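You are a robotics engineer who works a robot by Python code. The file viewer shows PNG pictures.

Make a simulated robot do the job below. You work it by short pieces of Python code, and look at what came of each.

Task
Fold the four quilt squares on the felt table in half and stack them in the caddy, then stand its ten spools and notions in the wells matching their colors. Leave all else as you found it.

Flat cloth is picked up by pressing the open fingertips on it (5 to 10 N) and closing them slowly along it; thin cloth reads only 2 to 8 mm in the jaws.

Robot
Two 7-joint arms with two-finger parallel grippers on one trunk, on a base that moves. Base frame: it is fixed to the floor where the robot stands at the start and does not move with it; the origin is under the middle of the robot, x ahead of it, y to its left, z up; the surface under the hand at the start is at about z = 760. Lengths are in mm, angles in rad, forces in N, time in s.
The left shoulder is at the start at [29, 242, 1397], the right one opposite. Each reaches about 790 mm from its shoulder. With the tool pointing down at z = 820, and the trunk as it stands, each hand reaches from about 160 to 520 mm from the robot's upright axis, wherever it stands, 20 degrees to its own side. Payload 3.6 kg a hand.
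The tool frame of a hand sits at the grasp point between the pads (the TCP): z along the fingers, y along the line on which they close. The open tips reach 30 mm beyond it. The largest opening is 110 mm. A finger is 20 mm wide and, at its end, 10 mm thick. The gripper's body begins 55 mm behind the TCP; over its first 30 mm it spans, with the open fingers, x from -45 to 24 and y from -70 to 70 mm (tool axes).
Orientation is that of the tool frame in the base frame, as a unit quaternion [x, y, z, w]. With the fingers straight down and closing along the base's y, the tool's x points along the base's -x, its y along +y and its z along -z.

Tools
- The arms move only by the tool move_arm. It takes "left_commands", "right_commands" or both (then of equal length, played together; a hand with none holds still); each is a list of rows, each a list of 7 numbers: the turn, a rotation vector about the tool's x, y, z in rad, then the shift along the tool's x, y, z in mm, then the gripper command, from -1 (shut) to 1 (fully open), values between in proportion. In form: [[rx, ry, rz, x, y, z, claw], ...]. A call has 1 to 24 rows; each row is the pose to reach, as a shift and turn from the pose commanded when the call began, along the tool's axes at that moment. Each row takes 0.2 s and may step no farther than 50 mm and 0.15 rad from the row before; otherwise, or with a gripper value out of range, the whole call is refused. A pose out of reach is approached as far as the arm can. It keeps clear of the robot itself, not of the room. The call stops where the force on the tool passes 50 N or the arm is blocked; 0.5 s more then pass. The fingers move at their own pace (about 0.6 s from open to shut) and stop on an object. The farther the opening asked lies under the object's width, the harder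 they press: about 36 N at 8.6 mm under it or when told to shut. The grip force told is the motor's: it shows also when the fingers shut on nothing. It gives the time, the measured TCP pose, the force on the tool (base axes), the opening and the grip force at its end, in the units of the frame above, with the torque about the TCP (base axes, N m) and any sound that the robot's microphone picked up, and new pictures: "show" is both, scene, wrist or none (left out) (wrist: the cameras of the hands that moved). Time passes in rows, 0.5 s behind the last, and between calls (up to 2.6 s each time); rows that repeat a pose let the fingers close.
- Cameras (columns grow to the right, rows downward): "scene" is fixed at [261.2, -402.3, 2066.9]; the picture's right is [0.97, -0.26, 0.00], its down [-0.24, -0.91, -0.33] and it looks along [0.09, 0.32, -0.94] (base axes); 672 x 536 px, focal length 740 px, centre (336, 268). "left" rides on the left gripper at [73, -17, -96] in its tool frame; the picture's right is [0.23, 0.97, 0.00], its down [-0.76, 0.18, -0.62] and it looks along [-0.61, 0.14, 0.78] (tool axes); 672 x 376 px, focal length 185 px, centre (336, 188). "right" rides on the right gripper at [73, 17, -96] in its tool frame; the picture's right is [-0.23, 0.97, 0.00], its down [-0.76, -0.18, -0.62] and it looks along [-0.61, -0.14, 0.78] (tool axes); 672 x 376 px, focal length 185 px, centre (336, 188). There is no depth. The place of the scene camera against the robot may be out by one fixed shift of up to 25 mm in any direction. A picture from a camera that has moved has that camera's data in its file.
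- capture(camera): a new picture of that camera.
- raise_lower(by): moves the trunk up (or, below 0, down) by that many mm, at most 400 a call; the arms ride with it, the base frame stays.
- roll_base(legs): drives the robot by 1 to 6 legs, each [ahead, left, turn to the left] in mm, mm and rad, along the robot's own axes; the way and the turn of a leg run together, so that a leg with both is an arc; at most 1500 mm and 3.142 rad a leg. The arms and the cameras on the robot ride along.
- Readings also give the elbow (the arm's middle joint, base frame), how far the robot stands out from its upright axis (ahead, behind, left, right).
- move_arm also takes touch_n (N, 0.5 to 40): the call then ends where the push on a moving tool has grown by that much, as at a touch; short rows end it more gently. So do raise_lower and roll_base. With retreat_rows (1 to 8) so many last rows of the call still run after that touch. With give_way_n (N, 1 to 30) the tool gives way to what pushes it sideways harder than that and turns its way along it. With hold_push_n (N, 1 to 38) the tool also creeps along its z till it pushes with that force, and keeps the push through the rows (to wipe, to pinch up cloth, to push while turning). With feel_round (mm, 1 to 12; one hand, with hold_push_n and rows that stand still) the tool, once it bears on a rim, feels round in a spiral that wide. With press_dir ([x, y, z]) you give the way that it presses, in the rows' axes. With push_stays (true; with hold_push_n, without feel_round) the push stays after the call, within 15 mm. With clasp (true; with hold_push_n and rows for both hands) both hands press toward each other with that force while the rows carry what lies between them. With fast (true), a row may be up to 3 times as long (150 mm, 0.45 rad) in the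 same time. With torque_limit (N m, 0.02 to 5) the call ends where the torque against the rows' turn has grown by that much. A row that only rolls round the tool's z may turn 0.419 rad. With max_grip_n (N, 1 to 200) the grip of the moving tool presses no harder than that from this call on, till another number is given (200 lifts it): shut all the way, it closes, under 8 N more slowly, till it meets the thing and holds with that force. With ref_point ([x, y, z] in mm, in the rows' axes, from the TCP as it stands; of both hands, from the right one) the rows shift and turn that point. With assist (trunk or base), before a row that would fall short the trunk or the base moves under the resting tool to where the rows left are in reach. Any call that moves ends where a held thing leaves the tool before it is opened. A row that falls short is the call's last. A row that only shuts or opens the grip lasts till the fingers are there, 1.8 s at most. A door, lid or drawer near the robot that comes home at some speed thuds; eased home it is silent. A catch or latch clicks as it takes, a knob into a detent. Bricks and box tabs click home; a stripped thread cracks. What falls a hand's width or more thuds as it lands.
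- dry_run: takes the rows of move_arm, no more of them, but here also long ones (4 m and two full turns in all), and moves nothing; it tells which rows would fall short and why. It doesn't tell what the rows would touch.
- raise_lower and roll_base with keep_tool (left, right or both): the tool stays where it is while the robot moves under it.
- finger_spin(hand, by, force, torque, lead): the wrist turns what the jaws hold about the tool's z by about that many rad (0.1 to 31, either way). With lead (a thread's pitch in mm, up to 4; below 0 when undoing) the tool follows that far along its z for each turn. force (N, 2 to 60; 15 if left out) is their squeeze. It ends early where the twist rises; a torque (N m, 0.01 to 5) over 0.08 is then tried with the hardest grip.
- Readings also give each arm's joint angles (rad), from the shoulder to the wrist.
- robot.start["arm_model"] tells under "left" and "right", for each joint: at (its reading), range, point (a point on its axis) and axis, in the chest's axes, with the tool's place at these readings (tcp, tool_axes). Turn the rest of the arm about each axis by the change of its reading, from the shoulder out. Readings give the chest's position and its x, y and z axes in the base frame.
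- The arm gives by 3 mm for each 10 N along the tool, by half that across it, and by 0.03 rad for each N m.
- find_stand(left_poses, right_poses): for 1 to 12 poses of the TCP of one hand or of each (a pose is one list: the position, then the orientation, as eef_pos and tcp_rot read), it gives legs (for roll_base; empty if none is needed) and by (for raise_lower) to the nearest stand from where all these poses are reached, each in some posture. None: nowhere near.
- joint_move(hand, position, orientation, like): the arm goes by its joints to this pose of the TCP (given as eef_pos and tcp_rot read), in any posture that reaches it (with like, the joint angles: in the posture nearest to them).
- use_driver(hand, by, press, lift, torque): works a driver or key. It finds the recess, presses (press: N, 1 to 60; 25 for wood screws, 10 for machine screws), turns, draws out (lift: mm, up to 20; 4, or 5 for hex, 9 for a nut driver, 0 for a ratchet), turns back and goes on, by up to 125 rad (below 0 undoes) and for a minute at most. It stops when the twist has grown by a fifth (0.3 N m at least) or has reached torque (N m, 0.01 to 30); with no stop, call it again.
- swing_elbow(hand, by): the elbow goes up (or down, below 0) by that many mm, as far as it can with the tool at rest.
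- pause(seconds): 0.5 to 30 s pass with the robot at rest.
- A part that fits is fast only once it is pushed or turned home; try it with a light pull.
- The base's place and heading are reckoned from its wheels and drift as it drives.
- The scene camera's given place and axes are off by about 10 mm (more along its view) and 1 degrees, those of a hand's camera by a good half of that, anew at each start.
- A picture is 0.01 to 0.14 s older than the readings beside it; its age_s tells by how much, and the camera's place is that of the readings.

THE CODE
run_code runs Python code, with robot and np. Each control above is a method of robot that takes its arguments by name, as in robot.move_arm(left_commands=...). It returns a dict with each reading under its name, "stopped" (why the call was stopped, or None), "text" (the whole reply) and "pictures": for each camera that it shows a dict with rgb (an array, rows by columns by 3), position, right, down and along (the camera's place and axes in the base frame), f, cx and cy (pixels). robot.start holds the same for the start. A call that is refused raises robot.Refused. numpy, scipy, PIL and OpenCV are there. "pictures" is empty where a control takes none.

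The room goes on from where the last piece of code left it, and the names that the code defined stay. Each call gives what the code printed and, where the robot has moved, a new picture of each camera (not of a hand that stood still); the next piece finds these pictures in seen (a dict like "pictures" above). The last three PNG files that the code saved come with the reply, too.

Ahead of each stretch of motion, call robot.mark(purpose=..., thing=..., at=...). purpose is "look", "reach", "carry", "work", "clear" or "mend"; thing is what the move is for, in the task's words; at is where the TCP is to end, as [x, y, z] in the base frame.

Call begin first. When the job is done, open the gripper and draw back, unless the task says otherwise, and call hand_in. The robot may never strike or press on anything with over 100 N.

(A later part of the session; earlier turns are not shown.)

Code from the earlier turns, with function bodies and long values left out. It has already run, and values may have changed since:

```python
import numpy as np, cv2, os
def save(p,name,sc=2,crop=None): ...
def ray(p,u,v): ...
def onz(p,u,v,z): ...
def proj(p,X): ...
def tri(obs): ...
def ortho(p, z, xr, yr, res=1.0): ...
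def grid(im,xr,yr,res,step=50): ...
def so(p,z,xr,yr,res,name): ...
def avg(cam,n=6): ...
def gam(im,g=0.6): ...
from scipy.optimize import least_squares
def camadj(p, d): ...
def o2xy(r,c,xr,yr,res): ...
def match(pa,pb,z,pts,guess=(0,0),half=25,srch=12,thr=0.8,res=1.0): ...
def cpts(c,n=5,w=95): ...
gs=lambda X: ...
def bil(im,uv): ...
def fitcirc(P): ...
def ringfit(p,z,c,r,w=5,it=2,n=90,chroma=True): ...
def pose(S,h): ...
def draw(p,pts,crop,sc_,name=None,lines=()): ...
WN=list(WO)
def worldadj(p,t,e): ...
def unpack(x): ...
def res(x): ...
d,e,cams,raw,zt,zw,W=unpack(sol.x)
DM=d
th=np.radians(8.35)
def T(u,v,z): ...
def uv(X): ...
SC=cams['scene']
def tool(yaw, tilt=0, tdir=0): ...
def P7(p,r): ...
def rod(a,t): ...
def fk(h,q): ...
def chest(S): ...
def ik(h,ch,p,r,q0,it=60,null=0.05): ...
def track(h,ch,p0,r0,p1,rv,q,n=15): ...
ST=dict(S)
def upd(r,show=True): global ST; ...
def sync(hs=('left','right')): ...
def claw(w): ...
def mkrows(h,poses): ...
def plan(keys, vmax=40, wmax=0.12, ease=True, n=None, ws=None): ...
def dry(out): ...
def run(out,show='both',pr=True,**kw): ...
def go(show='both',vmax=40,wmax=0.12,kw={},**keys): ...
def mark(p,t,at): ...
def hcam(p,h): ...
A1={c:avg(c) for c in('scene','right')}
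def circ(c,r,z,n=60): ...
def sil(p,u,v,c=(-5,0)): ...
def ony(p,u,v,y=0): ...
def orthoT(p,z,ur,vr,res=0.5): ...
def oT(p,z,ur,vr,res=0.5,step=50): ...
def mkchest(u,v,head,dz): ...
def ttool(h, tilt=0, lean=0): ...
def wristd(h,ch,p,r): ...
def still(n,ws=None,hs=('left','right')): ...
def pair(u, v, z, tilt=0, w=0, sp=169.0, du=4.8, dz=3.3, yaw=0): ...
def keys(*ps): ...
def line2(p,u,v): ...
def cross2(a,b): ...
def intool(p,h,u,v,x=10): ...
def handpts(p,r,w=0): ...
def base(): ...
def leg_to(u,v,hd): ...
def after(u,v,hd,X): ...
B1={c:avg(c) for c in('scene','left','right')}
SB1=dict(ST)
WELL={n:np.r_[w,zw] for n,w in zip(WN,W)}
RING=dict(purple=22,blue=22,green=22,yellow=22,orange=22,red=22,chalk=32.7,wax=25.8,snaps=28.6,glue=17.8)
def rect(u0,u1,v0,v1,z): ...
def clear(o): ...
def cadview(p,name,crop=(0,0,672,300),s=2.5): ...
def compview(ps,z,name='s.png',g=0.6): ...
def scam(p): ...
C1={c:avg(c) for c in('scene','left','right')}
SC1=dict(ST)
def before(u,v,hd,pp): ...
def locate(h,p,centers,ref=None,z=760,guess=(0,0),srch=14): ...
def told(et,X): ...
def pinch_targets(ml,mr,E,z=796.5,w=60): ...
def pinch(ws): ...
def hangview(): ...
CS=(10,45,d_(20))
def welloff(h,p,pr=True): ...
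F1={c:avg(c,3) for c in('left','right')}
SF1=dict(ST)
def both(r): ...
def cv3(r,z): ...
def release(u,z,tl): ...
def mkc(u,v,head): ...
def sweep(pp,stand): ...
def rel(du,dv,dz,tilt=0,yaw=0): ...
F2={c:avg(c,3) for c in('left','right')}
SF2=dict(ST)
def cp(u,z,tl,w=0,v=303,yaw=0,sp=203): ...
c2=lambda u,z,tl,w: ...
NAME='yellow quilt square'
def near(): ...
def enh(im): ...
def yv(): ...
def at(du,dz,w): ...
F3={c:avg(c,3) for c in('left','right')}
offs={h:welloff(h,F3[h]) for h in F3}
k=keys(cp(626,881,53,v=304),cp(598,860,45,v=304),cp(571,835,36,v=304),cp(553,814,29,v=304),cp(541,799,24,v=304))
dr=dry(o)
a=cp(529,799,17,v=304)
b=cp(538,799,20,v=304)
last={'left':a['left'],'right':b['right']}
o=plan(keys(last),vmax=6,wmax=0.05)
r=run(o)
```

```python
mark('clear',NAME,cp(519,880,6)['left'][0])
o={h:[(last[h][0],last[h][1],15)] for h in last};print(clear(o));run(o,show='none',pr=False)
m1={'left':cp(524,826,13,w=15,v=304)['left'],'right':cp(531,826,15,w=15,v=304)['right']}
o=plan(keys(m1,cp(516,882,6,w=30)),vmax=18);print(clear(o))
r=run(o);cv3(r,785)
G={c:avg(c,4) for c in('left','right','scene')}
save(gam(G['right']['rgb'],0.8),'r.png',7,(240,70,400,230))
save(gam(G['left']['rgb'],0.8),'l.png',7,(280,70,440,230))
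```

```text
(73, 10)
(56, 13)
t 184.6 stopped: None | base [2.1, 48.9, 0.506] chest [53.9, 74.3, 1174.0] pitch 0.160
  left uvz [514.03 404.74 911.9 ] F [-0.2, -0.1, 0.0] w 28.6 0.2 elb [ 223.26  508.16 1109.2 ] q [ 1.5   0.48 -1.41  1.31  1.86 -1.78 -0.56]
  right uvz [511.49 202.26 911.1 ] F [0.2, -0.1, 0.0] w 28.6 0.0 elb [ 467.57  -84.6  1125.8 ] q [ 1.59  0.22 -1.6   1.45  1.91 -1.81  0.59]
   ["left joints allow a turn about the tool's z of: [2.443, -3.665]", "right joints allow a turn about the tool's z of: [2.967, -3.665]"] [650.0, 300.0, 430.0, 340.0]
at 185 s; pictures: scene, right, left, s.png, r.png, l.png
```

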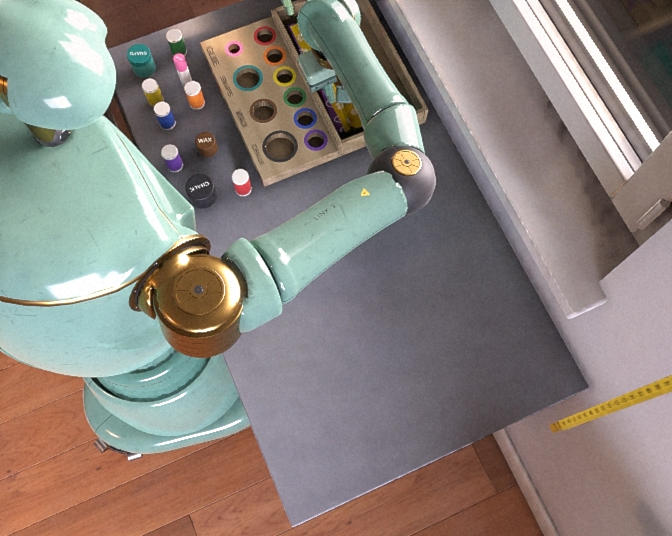

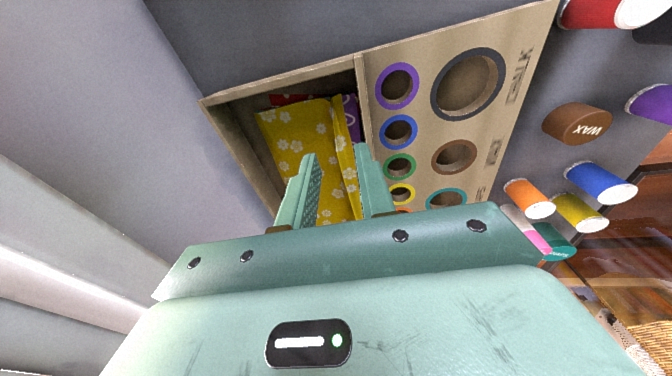

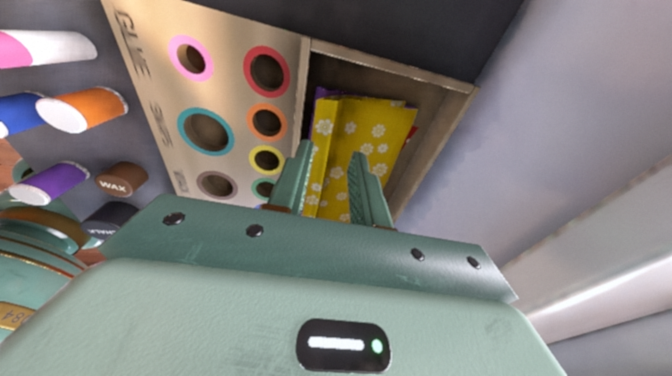

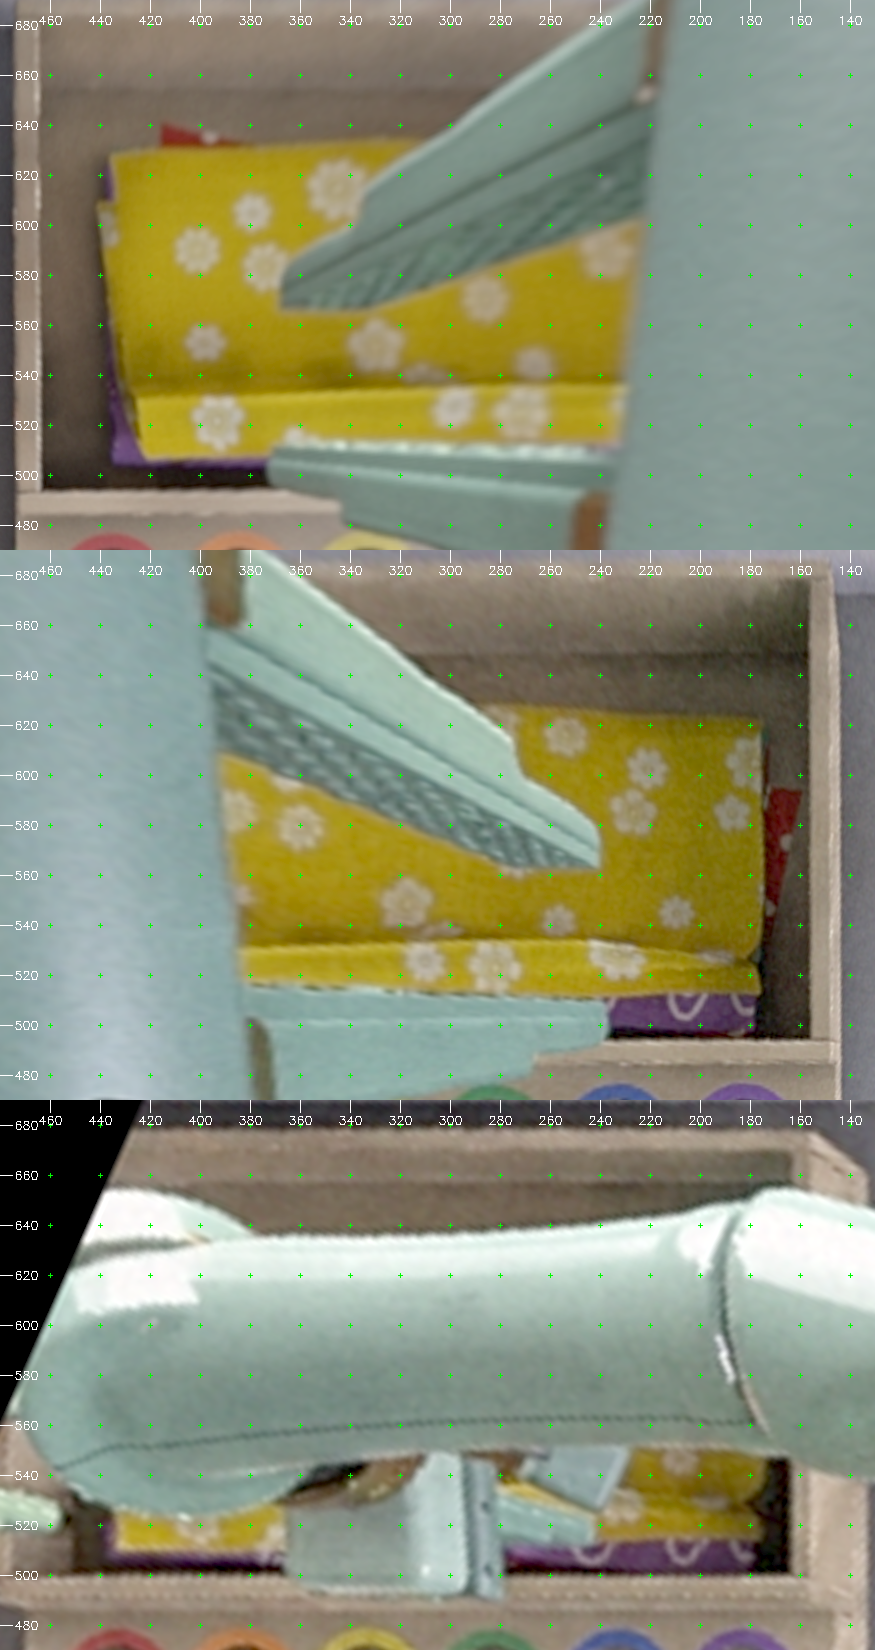

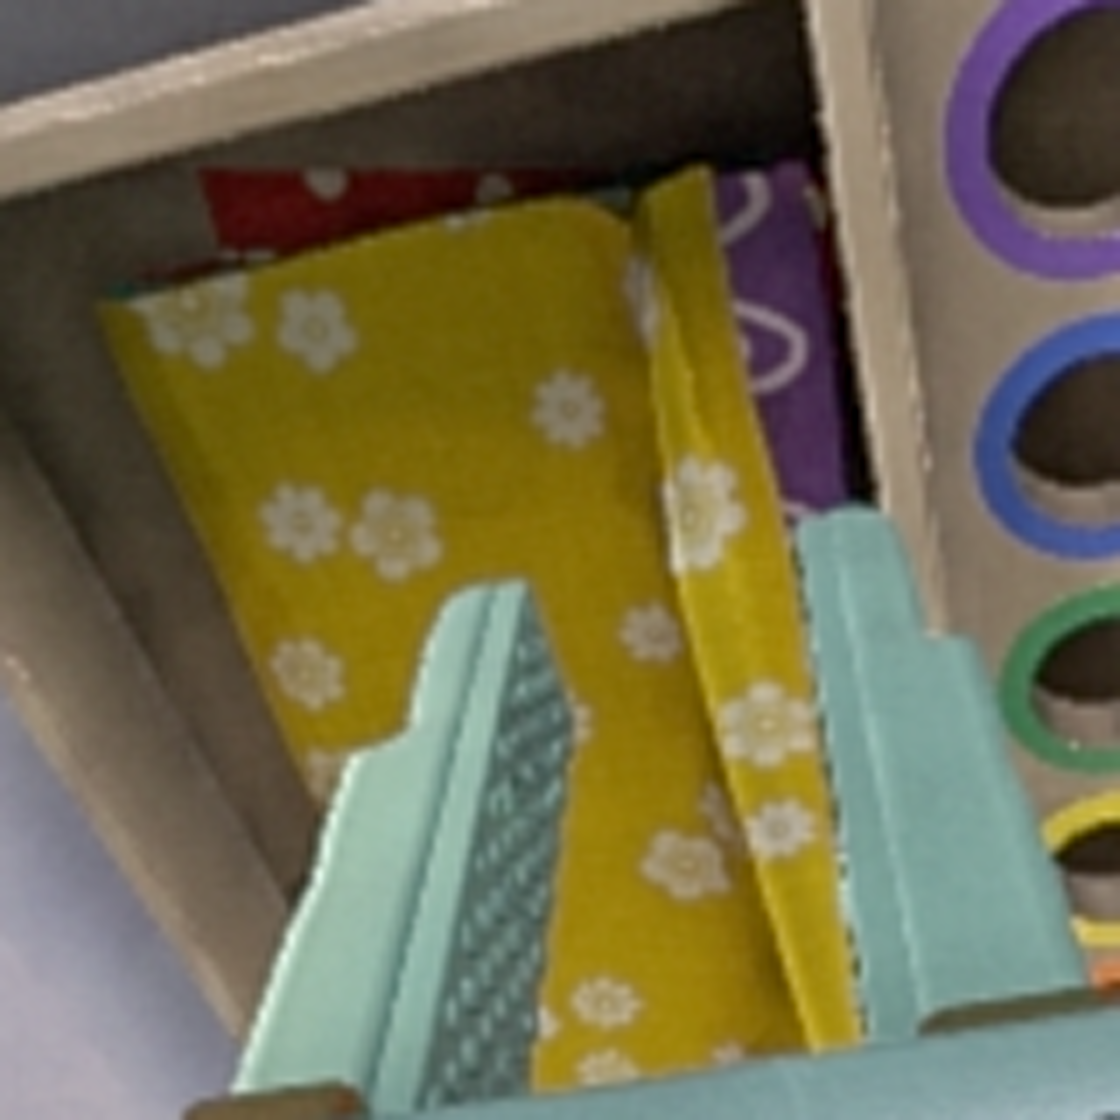

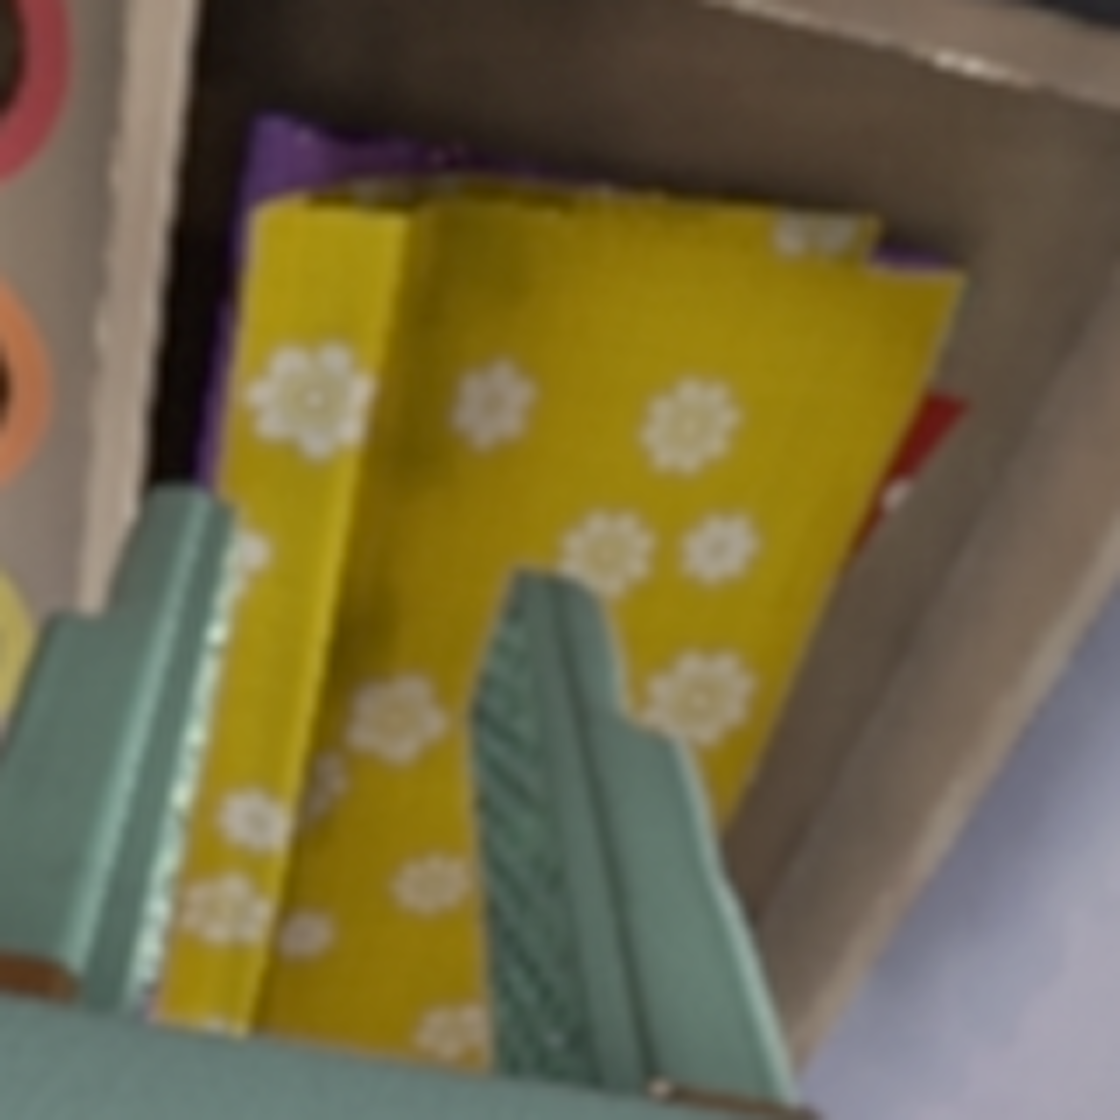

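```python
gl,gr=hcam(G['left'],'left'),hcam(G['right'],'right')
L=lambda a,b:(gl,280+a/7,70+b/7);Rr=lambda a,b:(gr,240+a/7,70+b/7)
for a,b in((L(255,820),Rr(782,828)),(L(232,910),Rr(765,722)),(L(397,720),Rr(685,865)),(L(308,932),Rr(650,632)),(L(462,1030),Rr(567,408))): X,e_=tri([a,b]);print(uv(X),e_)
print('crest',cross2(line2(*L(300,800)),line2(SC,347.5,128)),cross2(line2(*Rr(722,720)),line2(SC,347.5,128)))
save(gam(G['scene']['rgb'],0.8),'s.png',8,(270,0,400,150))
```

```text
[524.78 304.44 791.76] [array([-0.7, -0.2]), array([-0.7,  0.1])]
[523.74 277.4  790.8 ] [array([-0.9, -0.2]), array([-1. ,  0.2])]
[552.5  324.63 776.73] [array([-0.9, -0.3]), array([-0.8,  0.2])]
[545.14 260.67 777.43] [array([-0.8, -0.2]), array([-0.9,  0.2])]
[574.81 221.45 764.37] [array([-11.8,  -2.7]), array([-15.2,   6.6])]
crest [583.26 535.44] [600.87 464.85]
at 185 s; pictures: s.png
```

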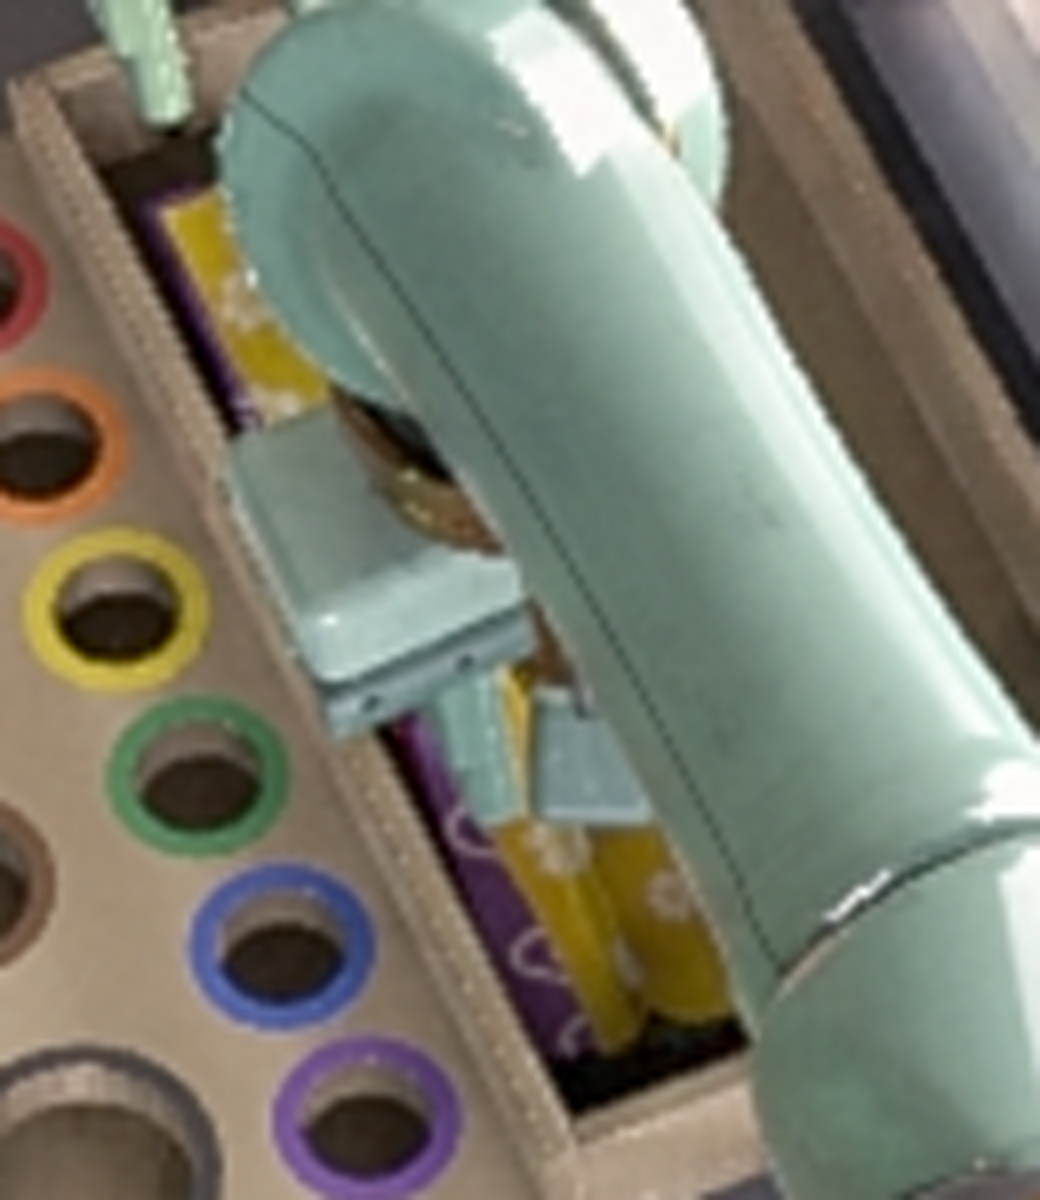

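```python
def wellfit(h,p,Sx,pr=True,guess=None):
    pc=hcam(p,h);t,rr=pose(Sx,h);obs=[]
    g0=np.array([0,4.,0]) if h=='left' else np.array([0,-2.,0])
    if guess is not None: g0=guess
    for n in WN:
        u_=proj(pc,WELL[n])
        if 5<u_[0]<667 and 5<u_[1]<235 and (WELL[n]-pc['position'])@pc['along']>30:
            q,g=ringfit(pc,zw,WELL[n]+g0,RING[n],w=3.5)
            if g>0.72 and abs(q[2]-RING[n])<1.5: obs.append((n,proj(pc,[q[0],q[1],zw]),q[2],g))
    def f(e):
        c=worldadj(pc,t,e);return np.r_[np.concatenate([(onz(c,*o_[1],zw)-WELL[o_[0]])[:2] for o_ in obs])/0.25,(e-E0[h])/[5,5,1.5,.004,.004,.006]]
    s=least_squares(f,E0[h],loss='soft_l1',x_scale=[1,1,1,.01,.01,.01]);e=s.x
    if pr: print(h,[o_[0] for o_ in obs],'true-told',uv(e[:3]),'mrad',uv(e[3:])*1000,'res %.2f'%(np.abs(s.fun[:-6]).max()*.25),'r',np.array([o_[2]-RING[o_[0]] for o_ in obs]))
    return worldadj(pc,t,e),e,t
E0={'left':np.r_[T(0,-3,-0.7),T(-.001,.003,0)],'right':np.r_[T(2,1,3.3),T(0,-.011,0)]}
VW={}
for nm,h,p,Sx in(('B1l','left',B1['left'],SB1),('B1r','right',B1['right'],SB1),('F1l','left',F1['left'],SF1),('F2l','left',F2['left'],SF2),('C1l','left',C1['left'],SC1),('C1r','right',C1['right'],SC1),('Gl','left',G['left'],ST),('Gr','right',G['right'],ST)):
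    print(nm,end=' ');VW[nm]=wellfit(h,p,Sx)[0]
SA=scam(A1['scene'])
TOP=dict(green=(174.4,36),snaps=(138.4,53.6),yellow=(150,85.6),blue=(162,109),purple=(170,152),orange=(192.6,88),glue=(179.4,59),wax=(205.6,141),chalk=(200,187),red=(240.6,176.6))
for n,(u_,v_) in dict(red=(1137,312),chalk=(1207,362),purple=(1163,474),wax=(1066,447)).items(): print(n,uv(tri([(SA,*TOP[n]),(VW['B1r'],u_/2.5,v_/2.5)])[0]))
for n,(u_,v_) in dict(red=(539,375),chalk=(435,263),purple=(400,89),wax=(575,187)).items(): print(n,uv(tri([(SA,*TOP[n]),(VW['B1l'],u_/2.5,v_/2.5)])[0]))
save(gam(G['right']['rgb'],0.8),'r.png',6,(440,0,672,290));save(gam(G['left']['rgb'],0.8),'l.png',6,(0,0,230,260))
```

```text
B1l left ['green', 'yellow', 'orange', 'red', 'chalk', 'wax', 'snaps', 'glue'] true-told [-0.15 -3.51 -1.21] mrad [-3.09  4.39 -0.49] res 0.81 r [-1.04  0.39  0.24 -0.11 -0.05  0.1   0.15  0.17]
B1r right ['chalk', 'wax', 'glue'] true-told [-0.86  2.07  3.27] mrad [ -1.44 -10.69   6.37] res 0.55 r [-0.13 -0.61 -1.5 ]
F1l left ['purple', 'blue', 'green', 'yellow', 'orange', 'chalk', 'wax', 'snaps'] true-told [-0.95 -4.03 -0.92] mrad [-2.73  2.95 -0.05] res 0.51 r [-0.11  0.37 -0.15  0.37  0.2   0.    0.09  0.21]
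F2l left ['blue', 'green', 'yellow', 'chalk', 'wax'] true-told [ 0.52 -3.74 -1.37] mrad [-2.31  3.04  1.01] res 0.23 r [ 0.03 -0.12  0.44  0.11  0.19]
C1l left ['green', 'yellow', 'orange', 'red', 'wax', 'snaps', 'glue'] true-told [-1.92 -3.36 -1.07] mrad [-3.65  4.44  0.31] res 0.20 r [-0.28  0.33  0.24  0.04  0.07  0.18  0.07]
C1r right ['purple', 'blue', 'green', 'yellow', 'chalk', 'wax', 'snaps'] true-told [-1.92  0.39  3.62] mrad [ 3.08 -8.77 -0.54] res 0.15 r [-0.27 -0.33 -0.4  -0.08 -0.08 -0.12 -0.26]
Gl left ['green', 'yellow', 'orange', 'red', 'wax', 'snaps', 'glue'] true-told [ 0.73 -5.51 -1.06] mrad [-4.88  4.48 -4.71] res 0.20 r [ 0.04  0.3   0.21 -0.07  0.05  0.12  0.06]
Gr right ['purple', 'blue', 'green', 'yellow', 'chalk', 'wax', 'snaps'] true-told [-0.19 -2.1   3.09] mrad [ 1.82 -8.56 -3.95] res 0.23 r [-0.24 -0.28 -0.29 -0.12 -0.01 -0.06 -0.12]
red [298.4  155.15 813.55]
chalk [224.56 172.28 800.99]
purple [199.31 253.69 811.54]
wax [267.25 261.24 790.69]
red [297.3  156.55 813.48]
chalk [223.79 174.46 798.58]
purple [198.74 254.73 812.43]
wax [266.32 261.54 790.99]
at 185 s; pictures: r.png, l.png
```

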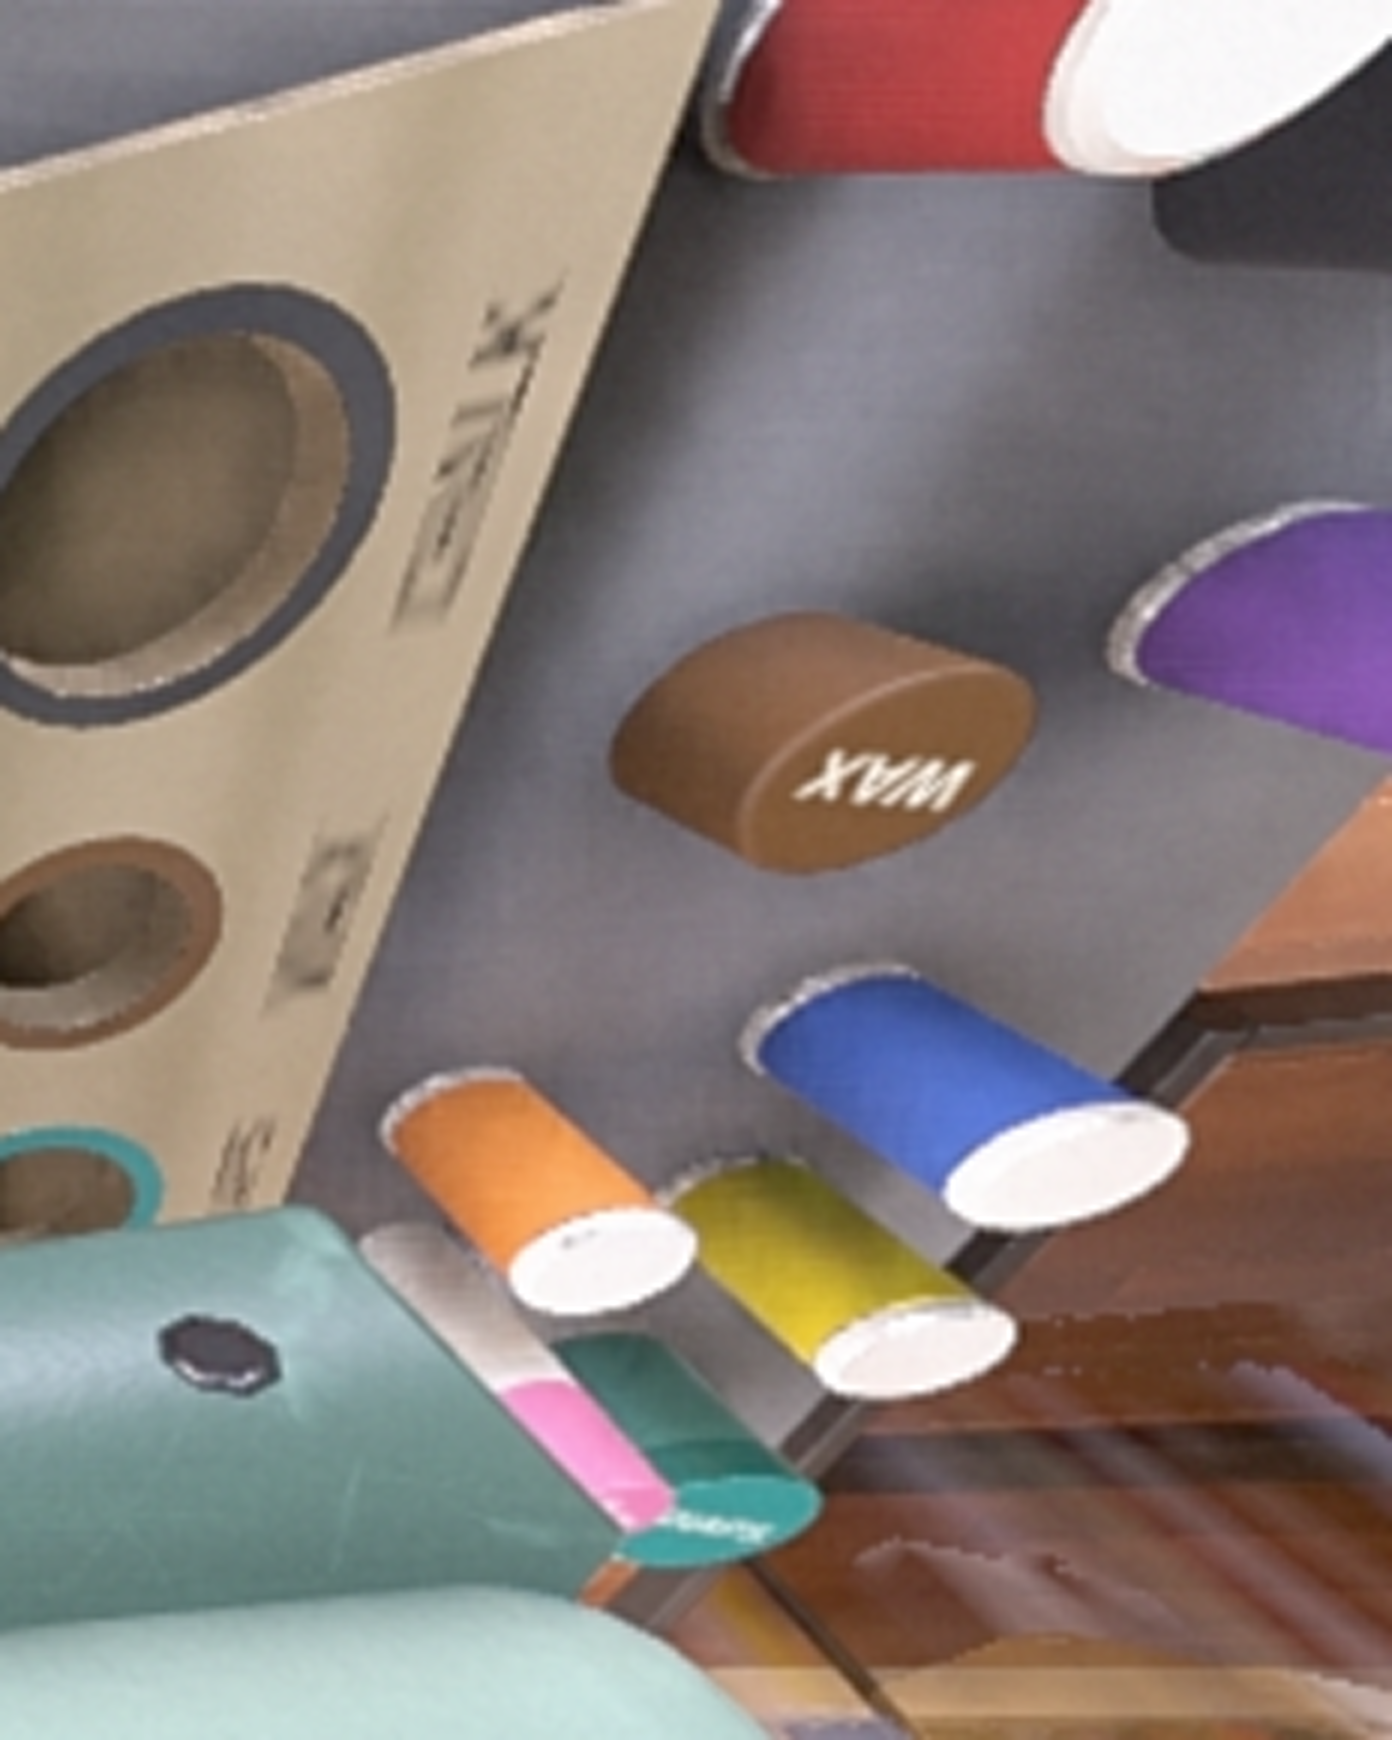

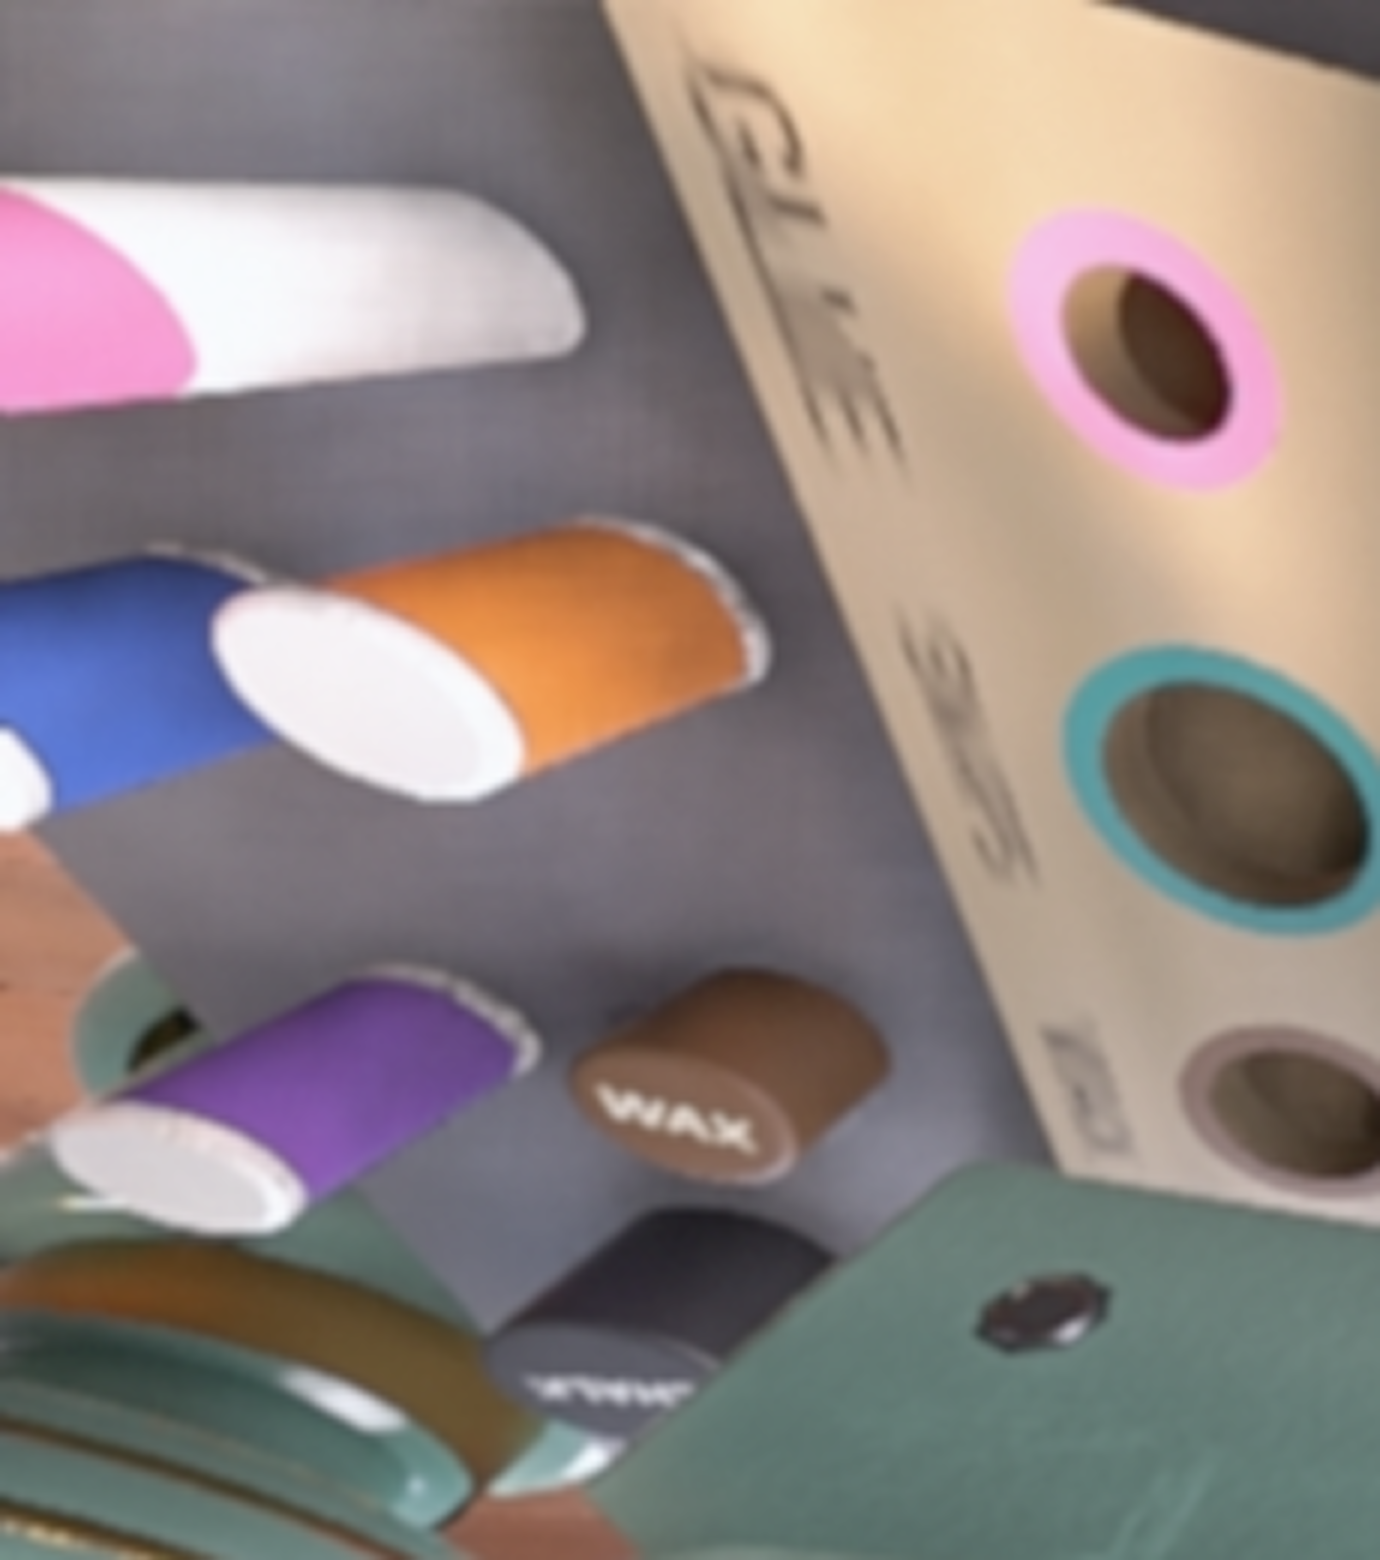

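```python
import inspect
pS=avg('scene',8); pL=avg('left',8); pR=avg('right',8)
save(pS,'s.png',2); save(pL,'l.png',2); save(pR,'r.png',2)
```

```text
at 185 s; pictures: s.png, l.png, r.png
```

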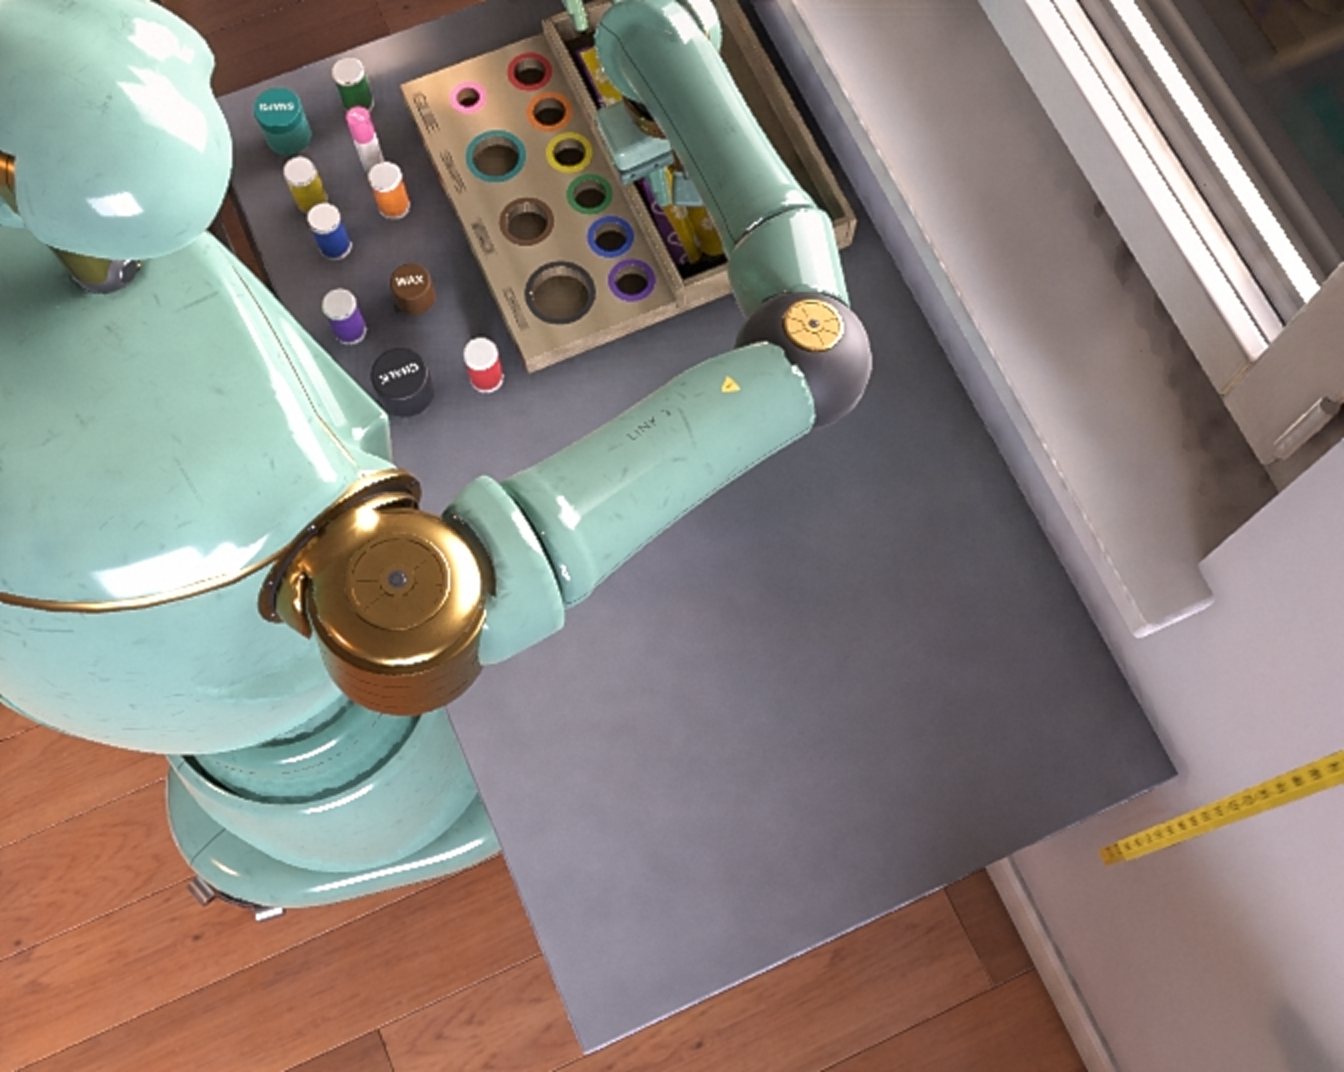

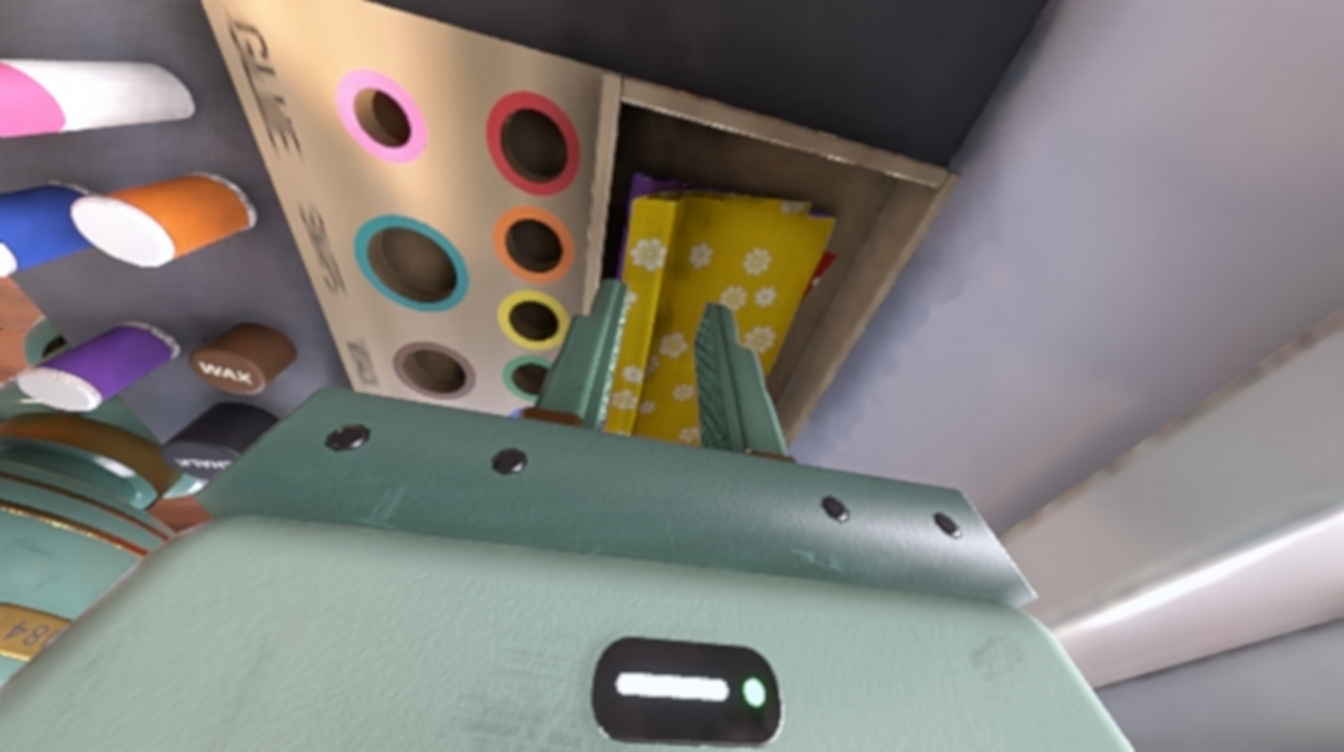

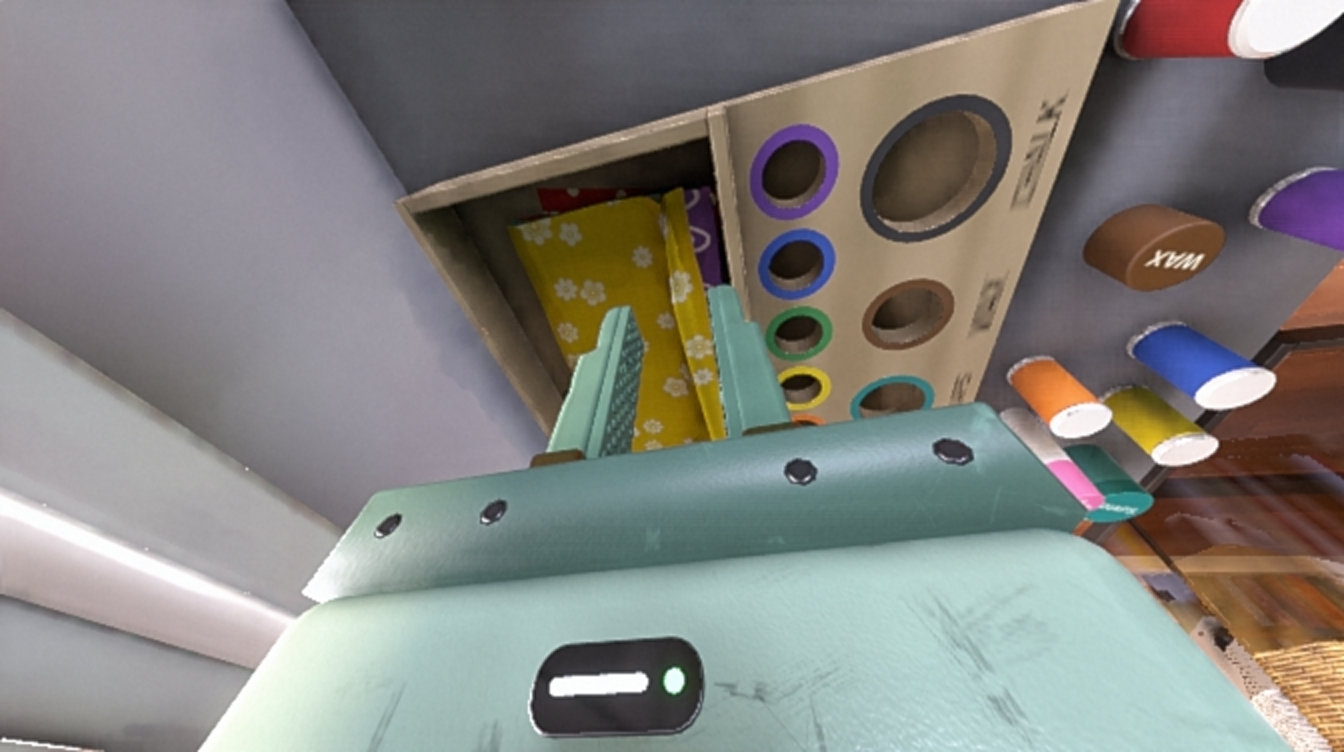

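```python
print(E0,WN,DM)
cL,eL,tL=wellfit('left',pL,ST); cR,eR,tR=wellfit('right',pR,ST)
VW['Hl']=cL;VW['Hr']=cR
cS=scam(pS)
for n in WN:
    out=[]
    for c in (cL,cR,cS):
        u_=proj(c,WELL[n])
        if c is cS or (5<u_[0]<667 and 5<u_[1]<185):
            q,g=ringfit(c,zw,WELL[n],RING[n]-6.5,w=2.5)
            q2,g2=ringfit(c,zw,WELL[n],RING[n],w=2.5)
            out.append((np.round(uv(np.r_[q[:2]-WELL[n][:2],0])[:2],1).tolist(),round(q[2],1),round(g,2),round(q2[2],1)))
        else: out.append(None)
    print(n,out)
```

```text
{'left': array([ 0.44, -2.97, -0.7 , -0.  ,  0.  ,  0.  ]), 'right': array([ 1.83,  1.28,  3.3 ,  0.  , -0.01,  0.  ])} ['purple', 'blue', 'green', 'yellow', 'orange', 'red', 'chalk', 'wax', 'snaps', 'glue'] {'scene': array([ 9.81,  7.17, 42.98, -0.02,  0.01,  0.01]), 'left': array([ 4.02,  4.29,  0.89,  0.01,  0.  , -0.  ]), 'right': array([-0.14,  1.92,  0.47, -0.  , -0.  , -0.  ])}
left ['green', 'yellow', 'orange', 'red', 'wax', 'snaps', 'glue'] true-told [ 0.7  -5.35 -0.79] mrad [-4.58  3.75 -3.45] res 0.26 r [-0.36  0.28  0.21 -0.06  0.05  0.12  0.09]
right ['purple', 'blue', 'green', 'yellow', 'chalk', 'wax', 'snaps'] true-told [-0.33 -1.95  3.22] mrad [ 0.85 -9.71 -3.77] res 0.26 r [-0.23 -0.26 -0.32 -0.14 -0.02 -0.05  0.05]
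purple [None, ([-0.0, 0.1], np.float64(15.8), 0.92, np.float64(22.0)), ([-0.0, -0.2], np.float64(15.3), 0.94, np.float64(21.9))]
blue [None, ([-0.0, 0.2], np.float64(15.8), 0.94, np.float64(22.0)), ([-0.1, -0.3], np.float64(15.2), 0.82, np.float64(21.8))]
green [None, ([0.1, 0.3], np.float64(15.8), 0.9, np.float64(21.9)), ([0.2, 0.1], np.float64(15.5), 0.89, np.float64(21.9))]
yellow [([-0.2, -0.1], np.float64(15.2), 1.0, np.float64(22.3)), None, ([0.1, 0.2], np.float64(15.6), 1.0, np.float64(22.2))]
orange [([-0.3, -0.2], np.float64(15.5), 1.0, np.float64(22.2)), None, ([-0.2, -0.1], np.float64(15.6), 1.0, np.float64(22.2))]
red [([0.0, 0.0], np.float64(15.7), 1.0, np.float64(21.9)), None, ([0.2, -0.0], np.float64(15.6), 0.96, np.float64(21.8))]
chalk [None, ([-0.1, 0.1], np.float64(27.2), 0.98, np.float64(32.9)), ([-0.3, 0.2], np.float64(27.1), 0.9, np.float64(32.8))]
wax [None, ([-0.2, -0.0], np.float64(19.9), 0.84, np.float64(25.9)), ([0.1, 0.4], np.float64(20.0), 0.78, np.float64(25.9))]
snaps [([-0.0, 0.0], np.float64(22.5), 1.0, np.float64(28.8)), None, ([0.1, -0.2], np.float64(22.5), 0.99, np.float64(28.8))]
glue [([-0.3, 0.0], np.float64(11.1), 1.0, np.float64(17.9)), None, ([-0.2, 0.1], np.float64(10.9), 1.0, np.float64(18.2))]
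at 185 s; pictures: none, as the robot has not moved
```

```python
from scipy.ndimage import gaussian_filter1d as gf
IT={}
H0={'chalk':800,'wax':791,'snaps':812,'glue':840}
R0={'chalk':25,'wax':18,'snaps':21,'glue':10}
for n in TOP:
    z=H0.get(n,813);X=onz(SA,*TOP[n],z);IT[n]=np.array([X[0],X[1],z,R0.get(n,14.5)]);print(n,uv(X))
def cylpts(p,q,zb=760,n=40):
    c=np.array(q[:2]);r=q[3];zt=q[2];o=np.array(p['position']);dv=o[:2]-c;dn=np.linalg.norm(dv);a0=np.arctan2(dv[1],dv[0]);da=np.arccos(min(1,r/dn)) 
    a=np.linspace(0,2*np.pi,n,endpoint=False)
    P=[np.c_[c[0]+r*np.cos(a),c[1]+r*np.sin(a),np.full(n,zt)]];Tg=[np.c_[-np.sin(a),np.cos(a),0*a]]
    a=a0+np.linspace(-1,1,n//3)*da*0.9
    P.append(np.c_[c[0]+r*np.cos(a),c[1]+r*np.sin(a),np.full(len(a),zb)]);Tg.append(np.c_[-np.sin(a),np.cos(a),0*a])
    return np.concatenate(P),np.concatenate(Tg)
def cyllines(p,q,zb=760):
    c=np.array(q[:2]);r=q[3];o=np.array(p['position']);dv=o[:2]-c;dn=np.linalg.norm(dv);a0=np.arctan2(dv[1],dv[0]);da=np.arccos(min(1,r/dn))
    a=a0+np.linspace(-1,1,30)*da
    bt=np.c_[c[0]+r*np.cos(a),c[1]+r*np.sin(a),np.full(len(a),zb)]
    return [circ(c,r,q[2]),np.r_[[bt[0]+[0,0,q[2]-zb]],bt,[bt[-1]+[0,0,q[2]-zb]]]]
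def showit(p,names,crop,sc_,name):
    ls=[l for n in names for l in cyllines(p,IT[n]) if ((l-p['position'])@p['along']).min()>20]
    return draw(p,[],crop,sc_,name,ls)
showit(cS,IT,(100,10,280,220),6,'s.png')
showit(cR,IT,(470,0,672,280),5,'r.png')
showit(cL,IT,(0,0,200,260),5,'l.png')
```

```text
green [292.12 483.42 813.  ]
snaps [216.   474.75 812.  ]
yellow [212.65 399.17 813.  ]
blue [216.21 343.27 813.  ]
purple [199.29 254.02 813.  ]
orange [283.67 362.16 813.  ]
glue [281.46 412.09 840.  ]
wax [267.23 261.14 791.  ]
chalk [224.42 173.46 800.  ]
red [298.07 156.62 813.  ]
at 185 s; pictures: s.png, r.png, l.png
```

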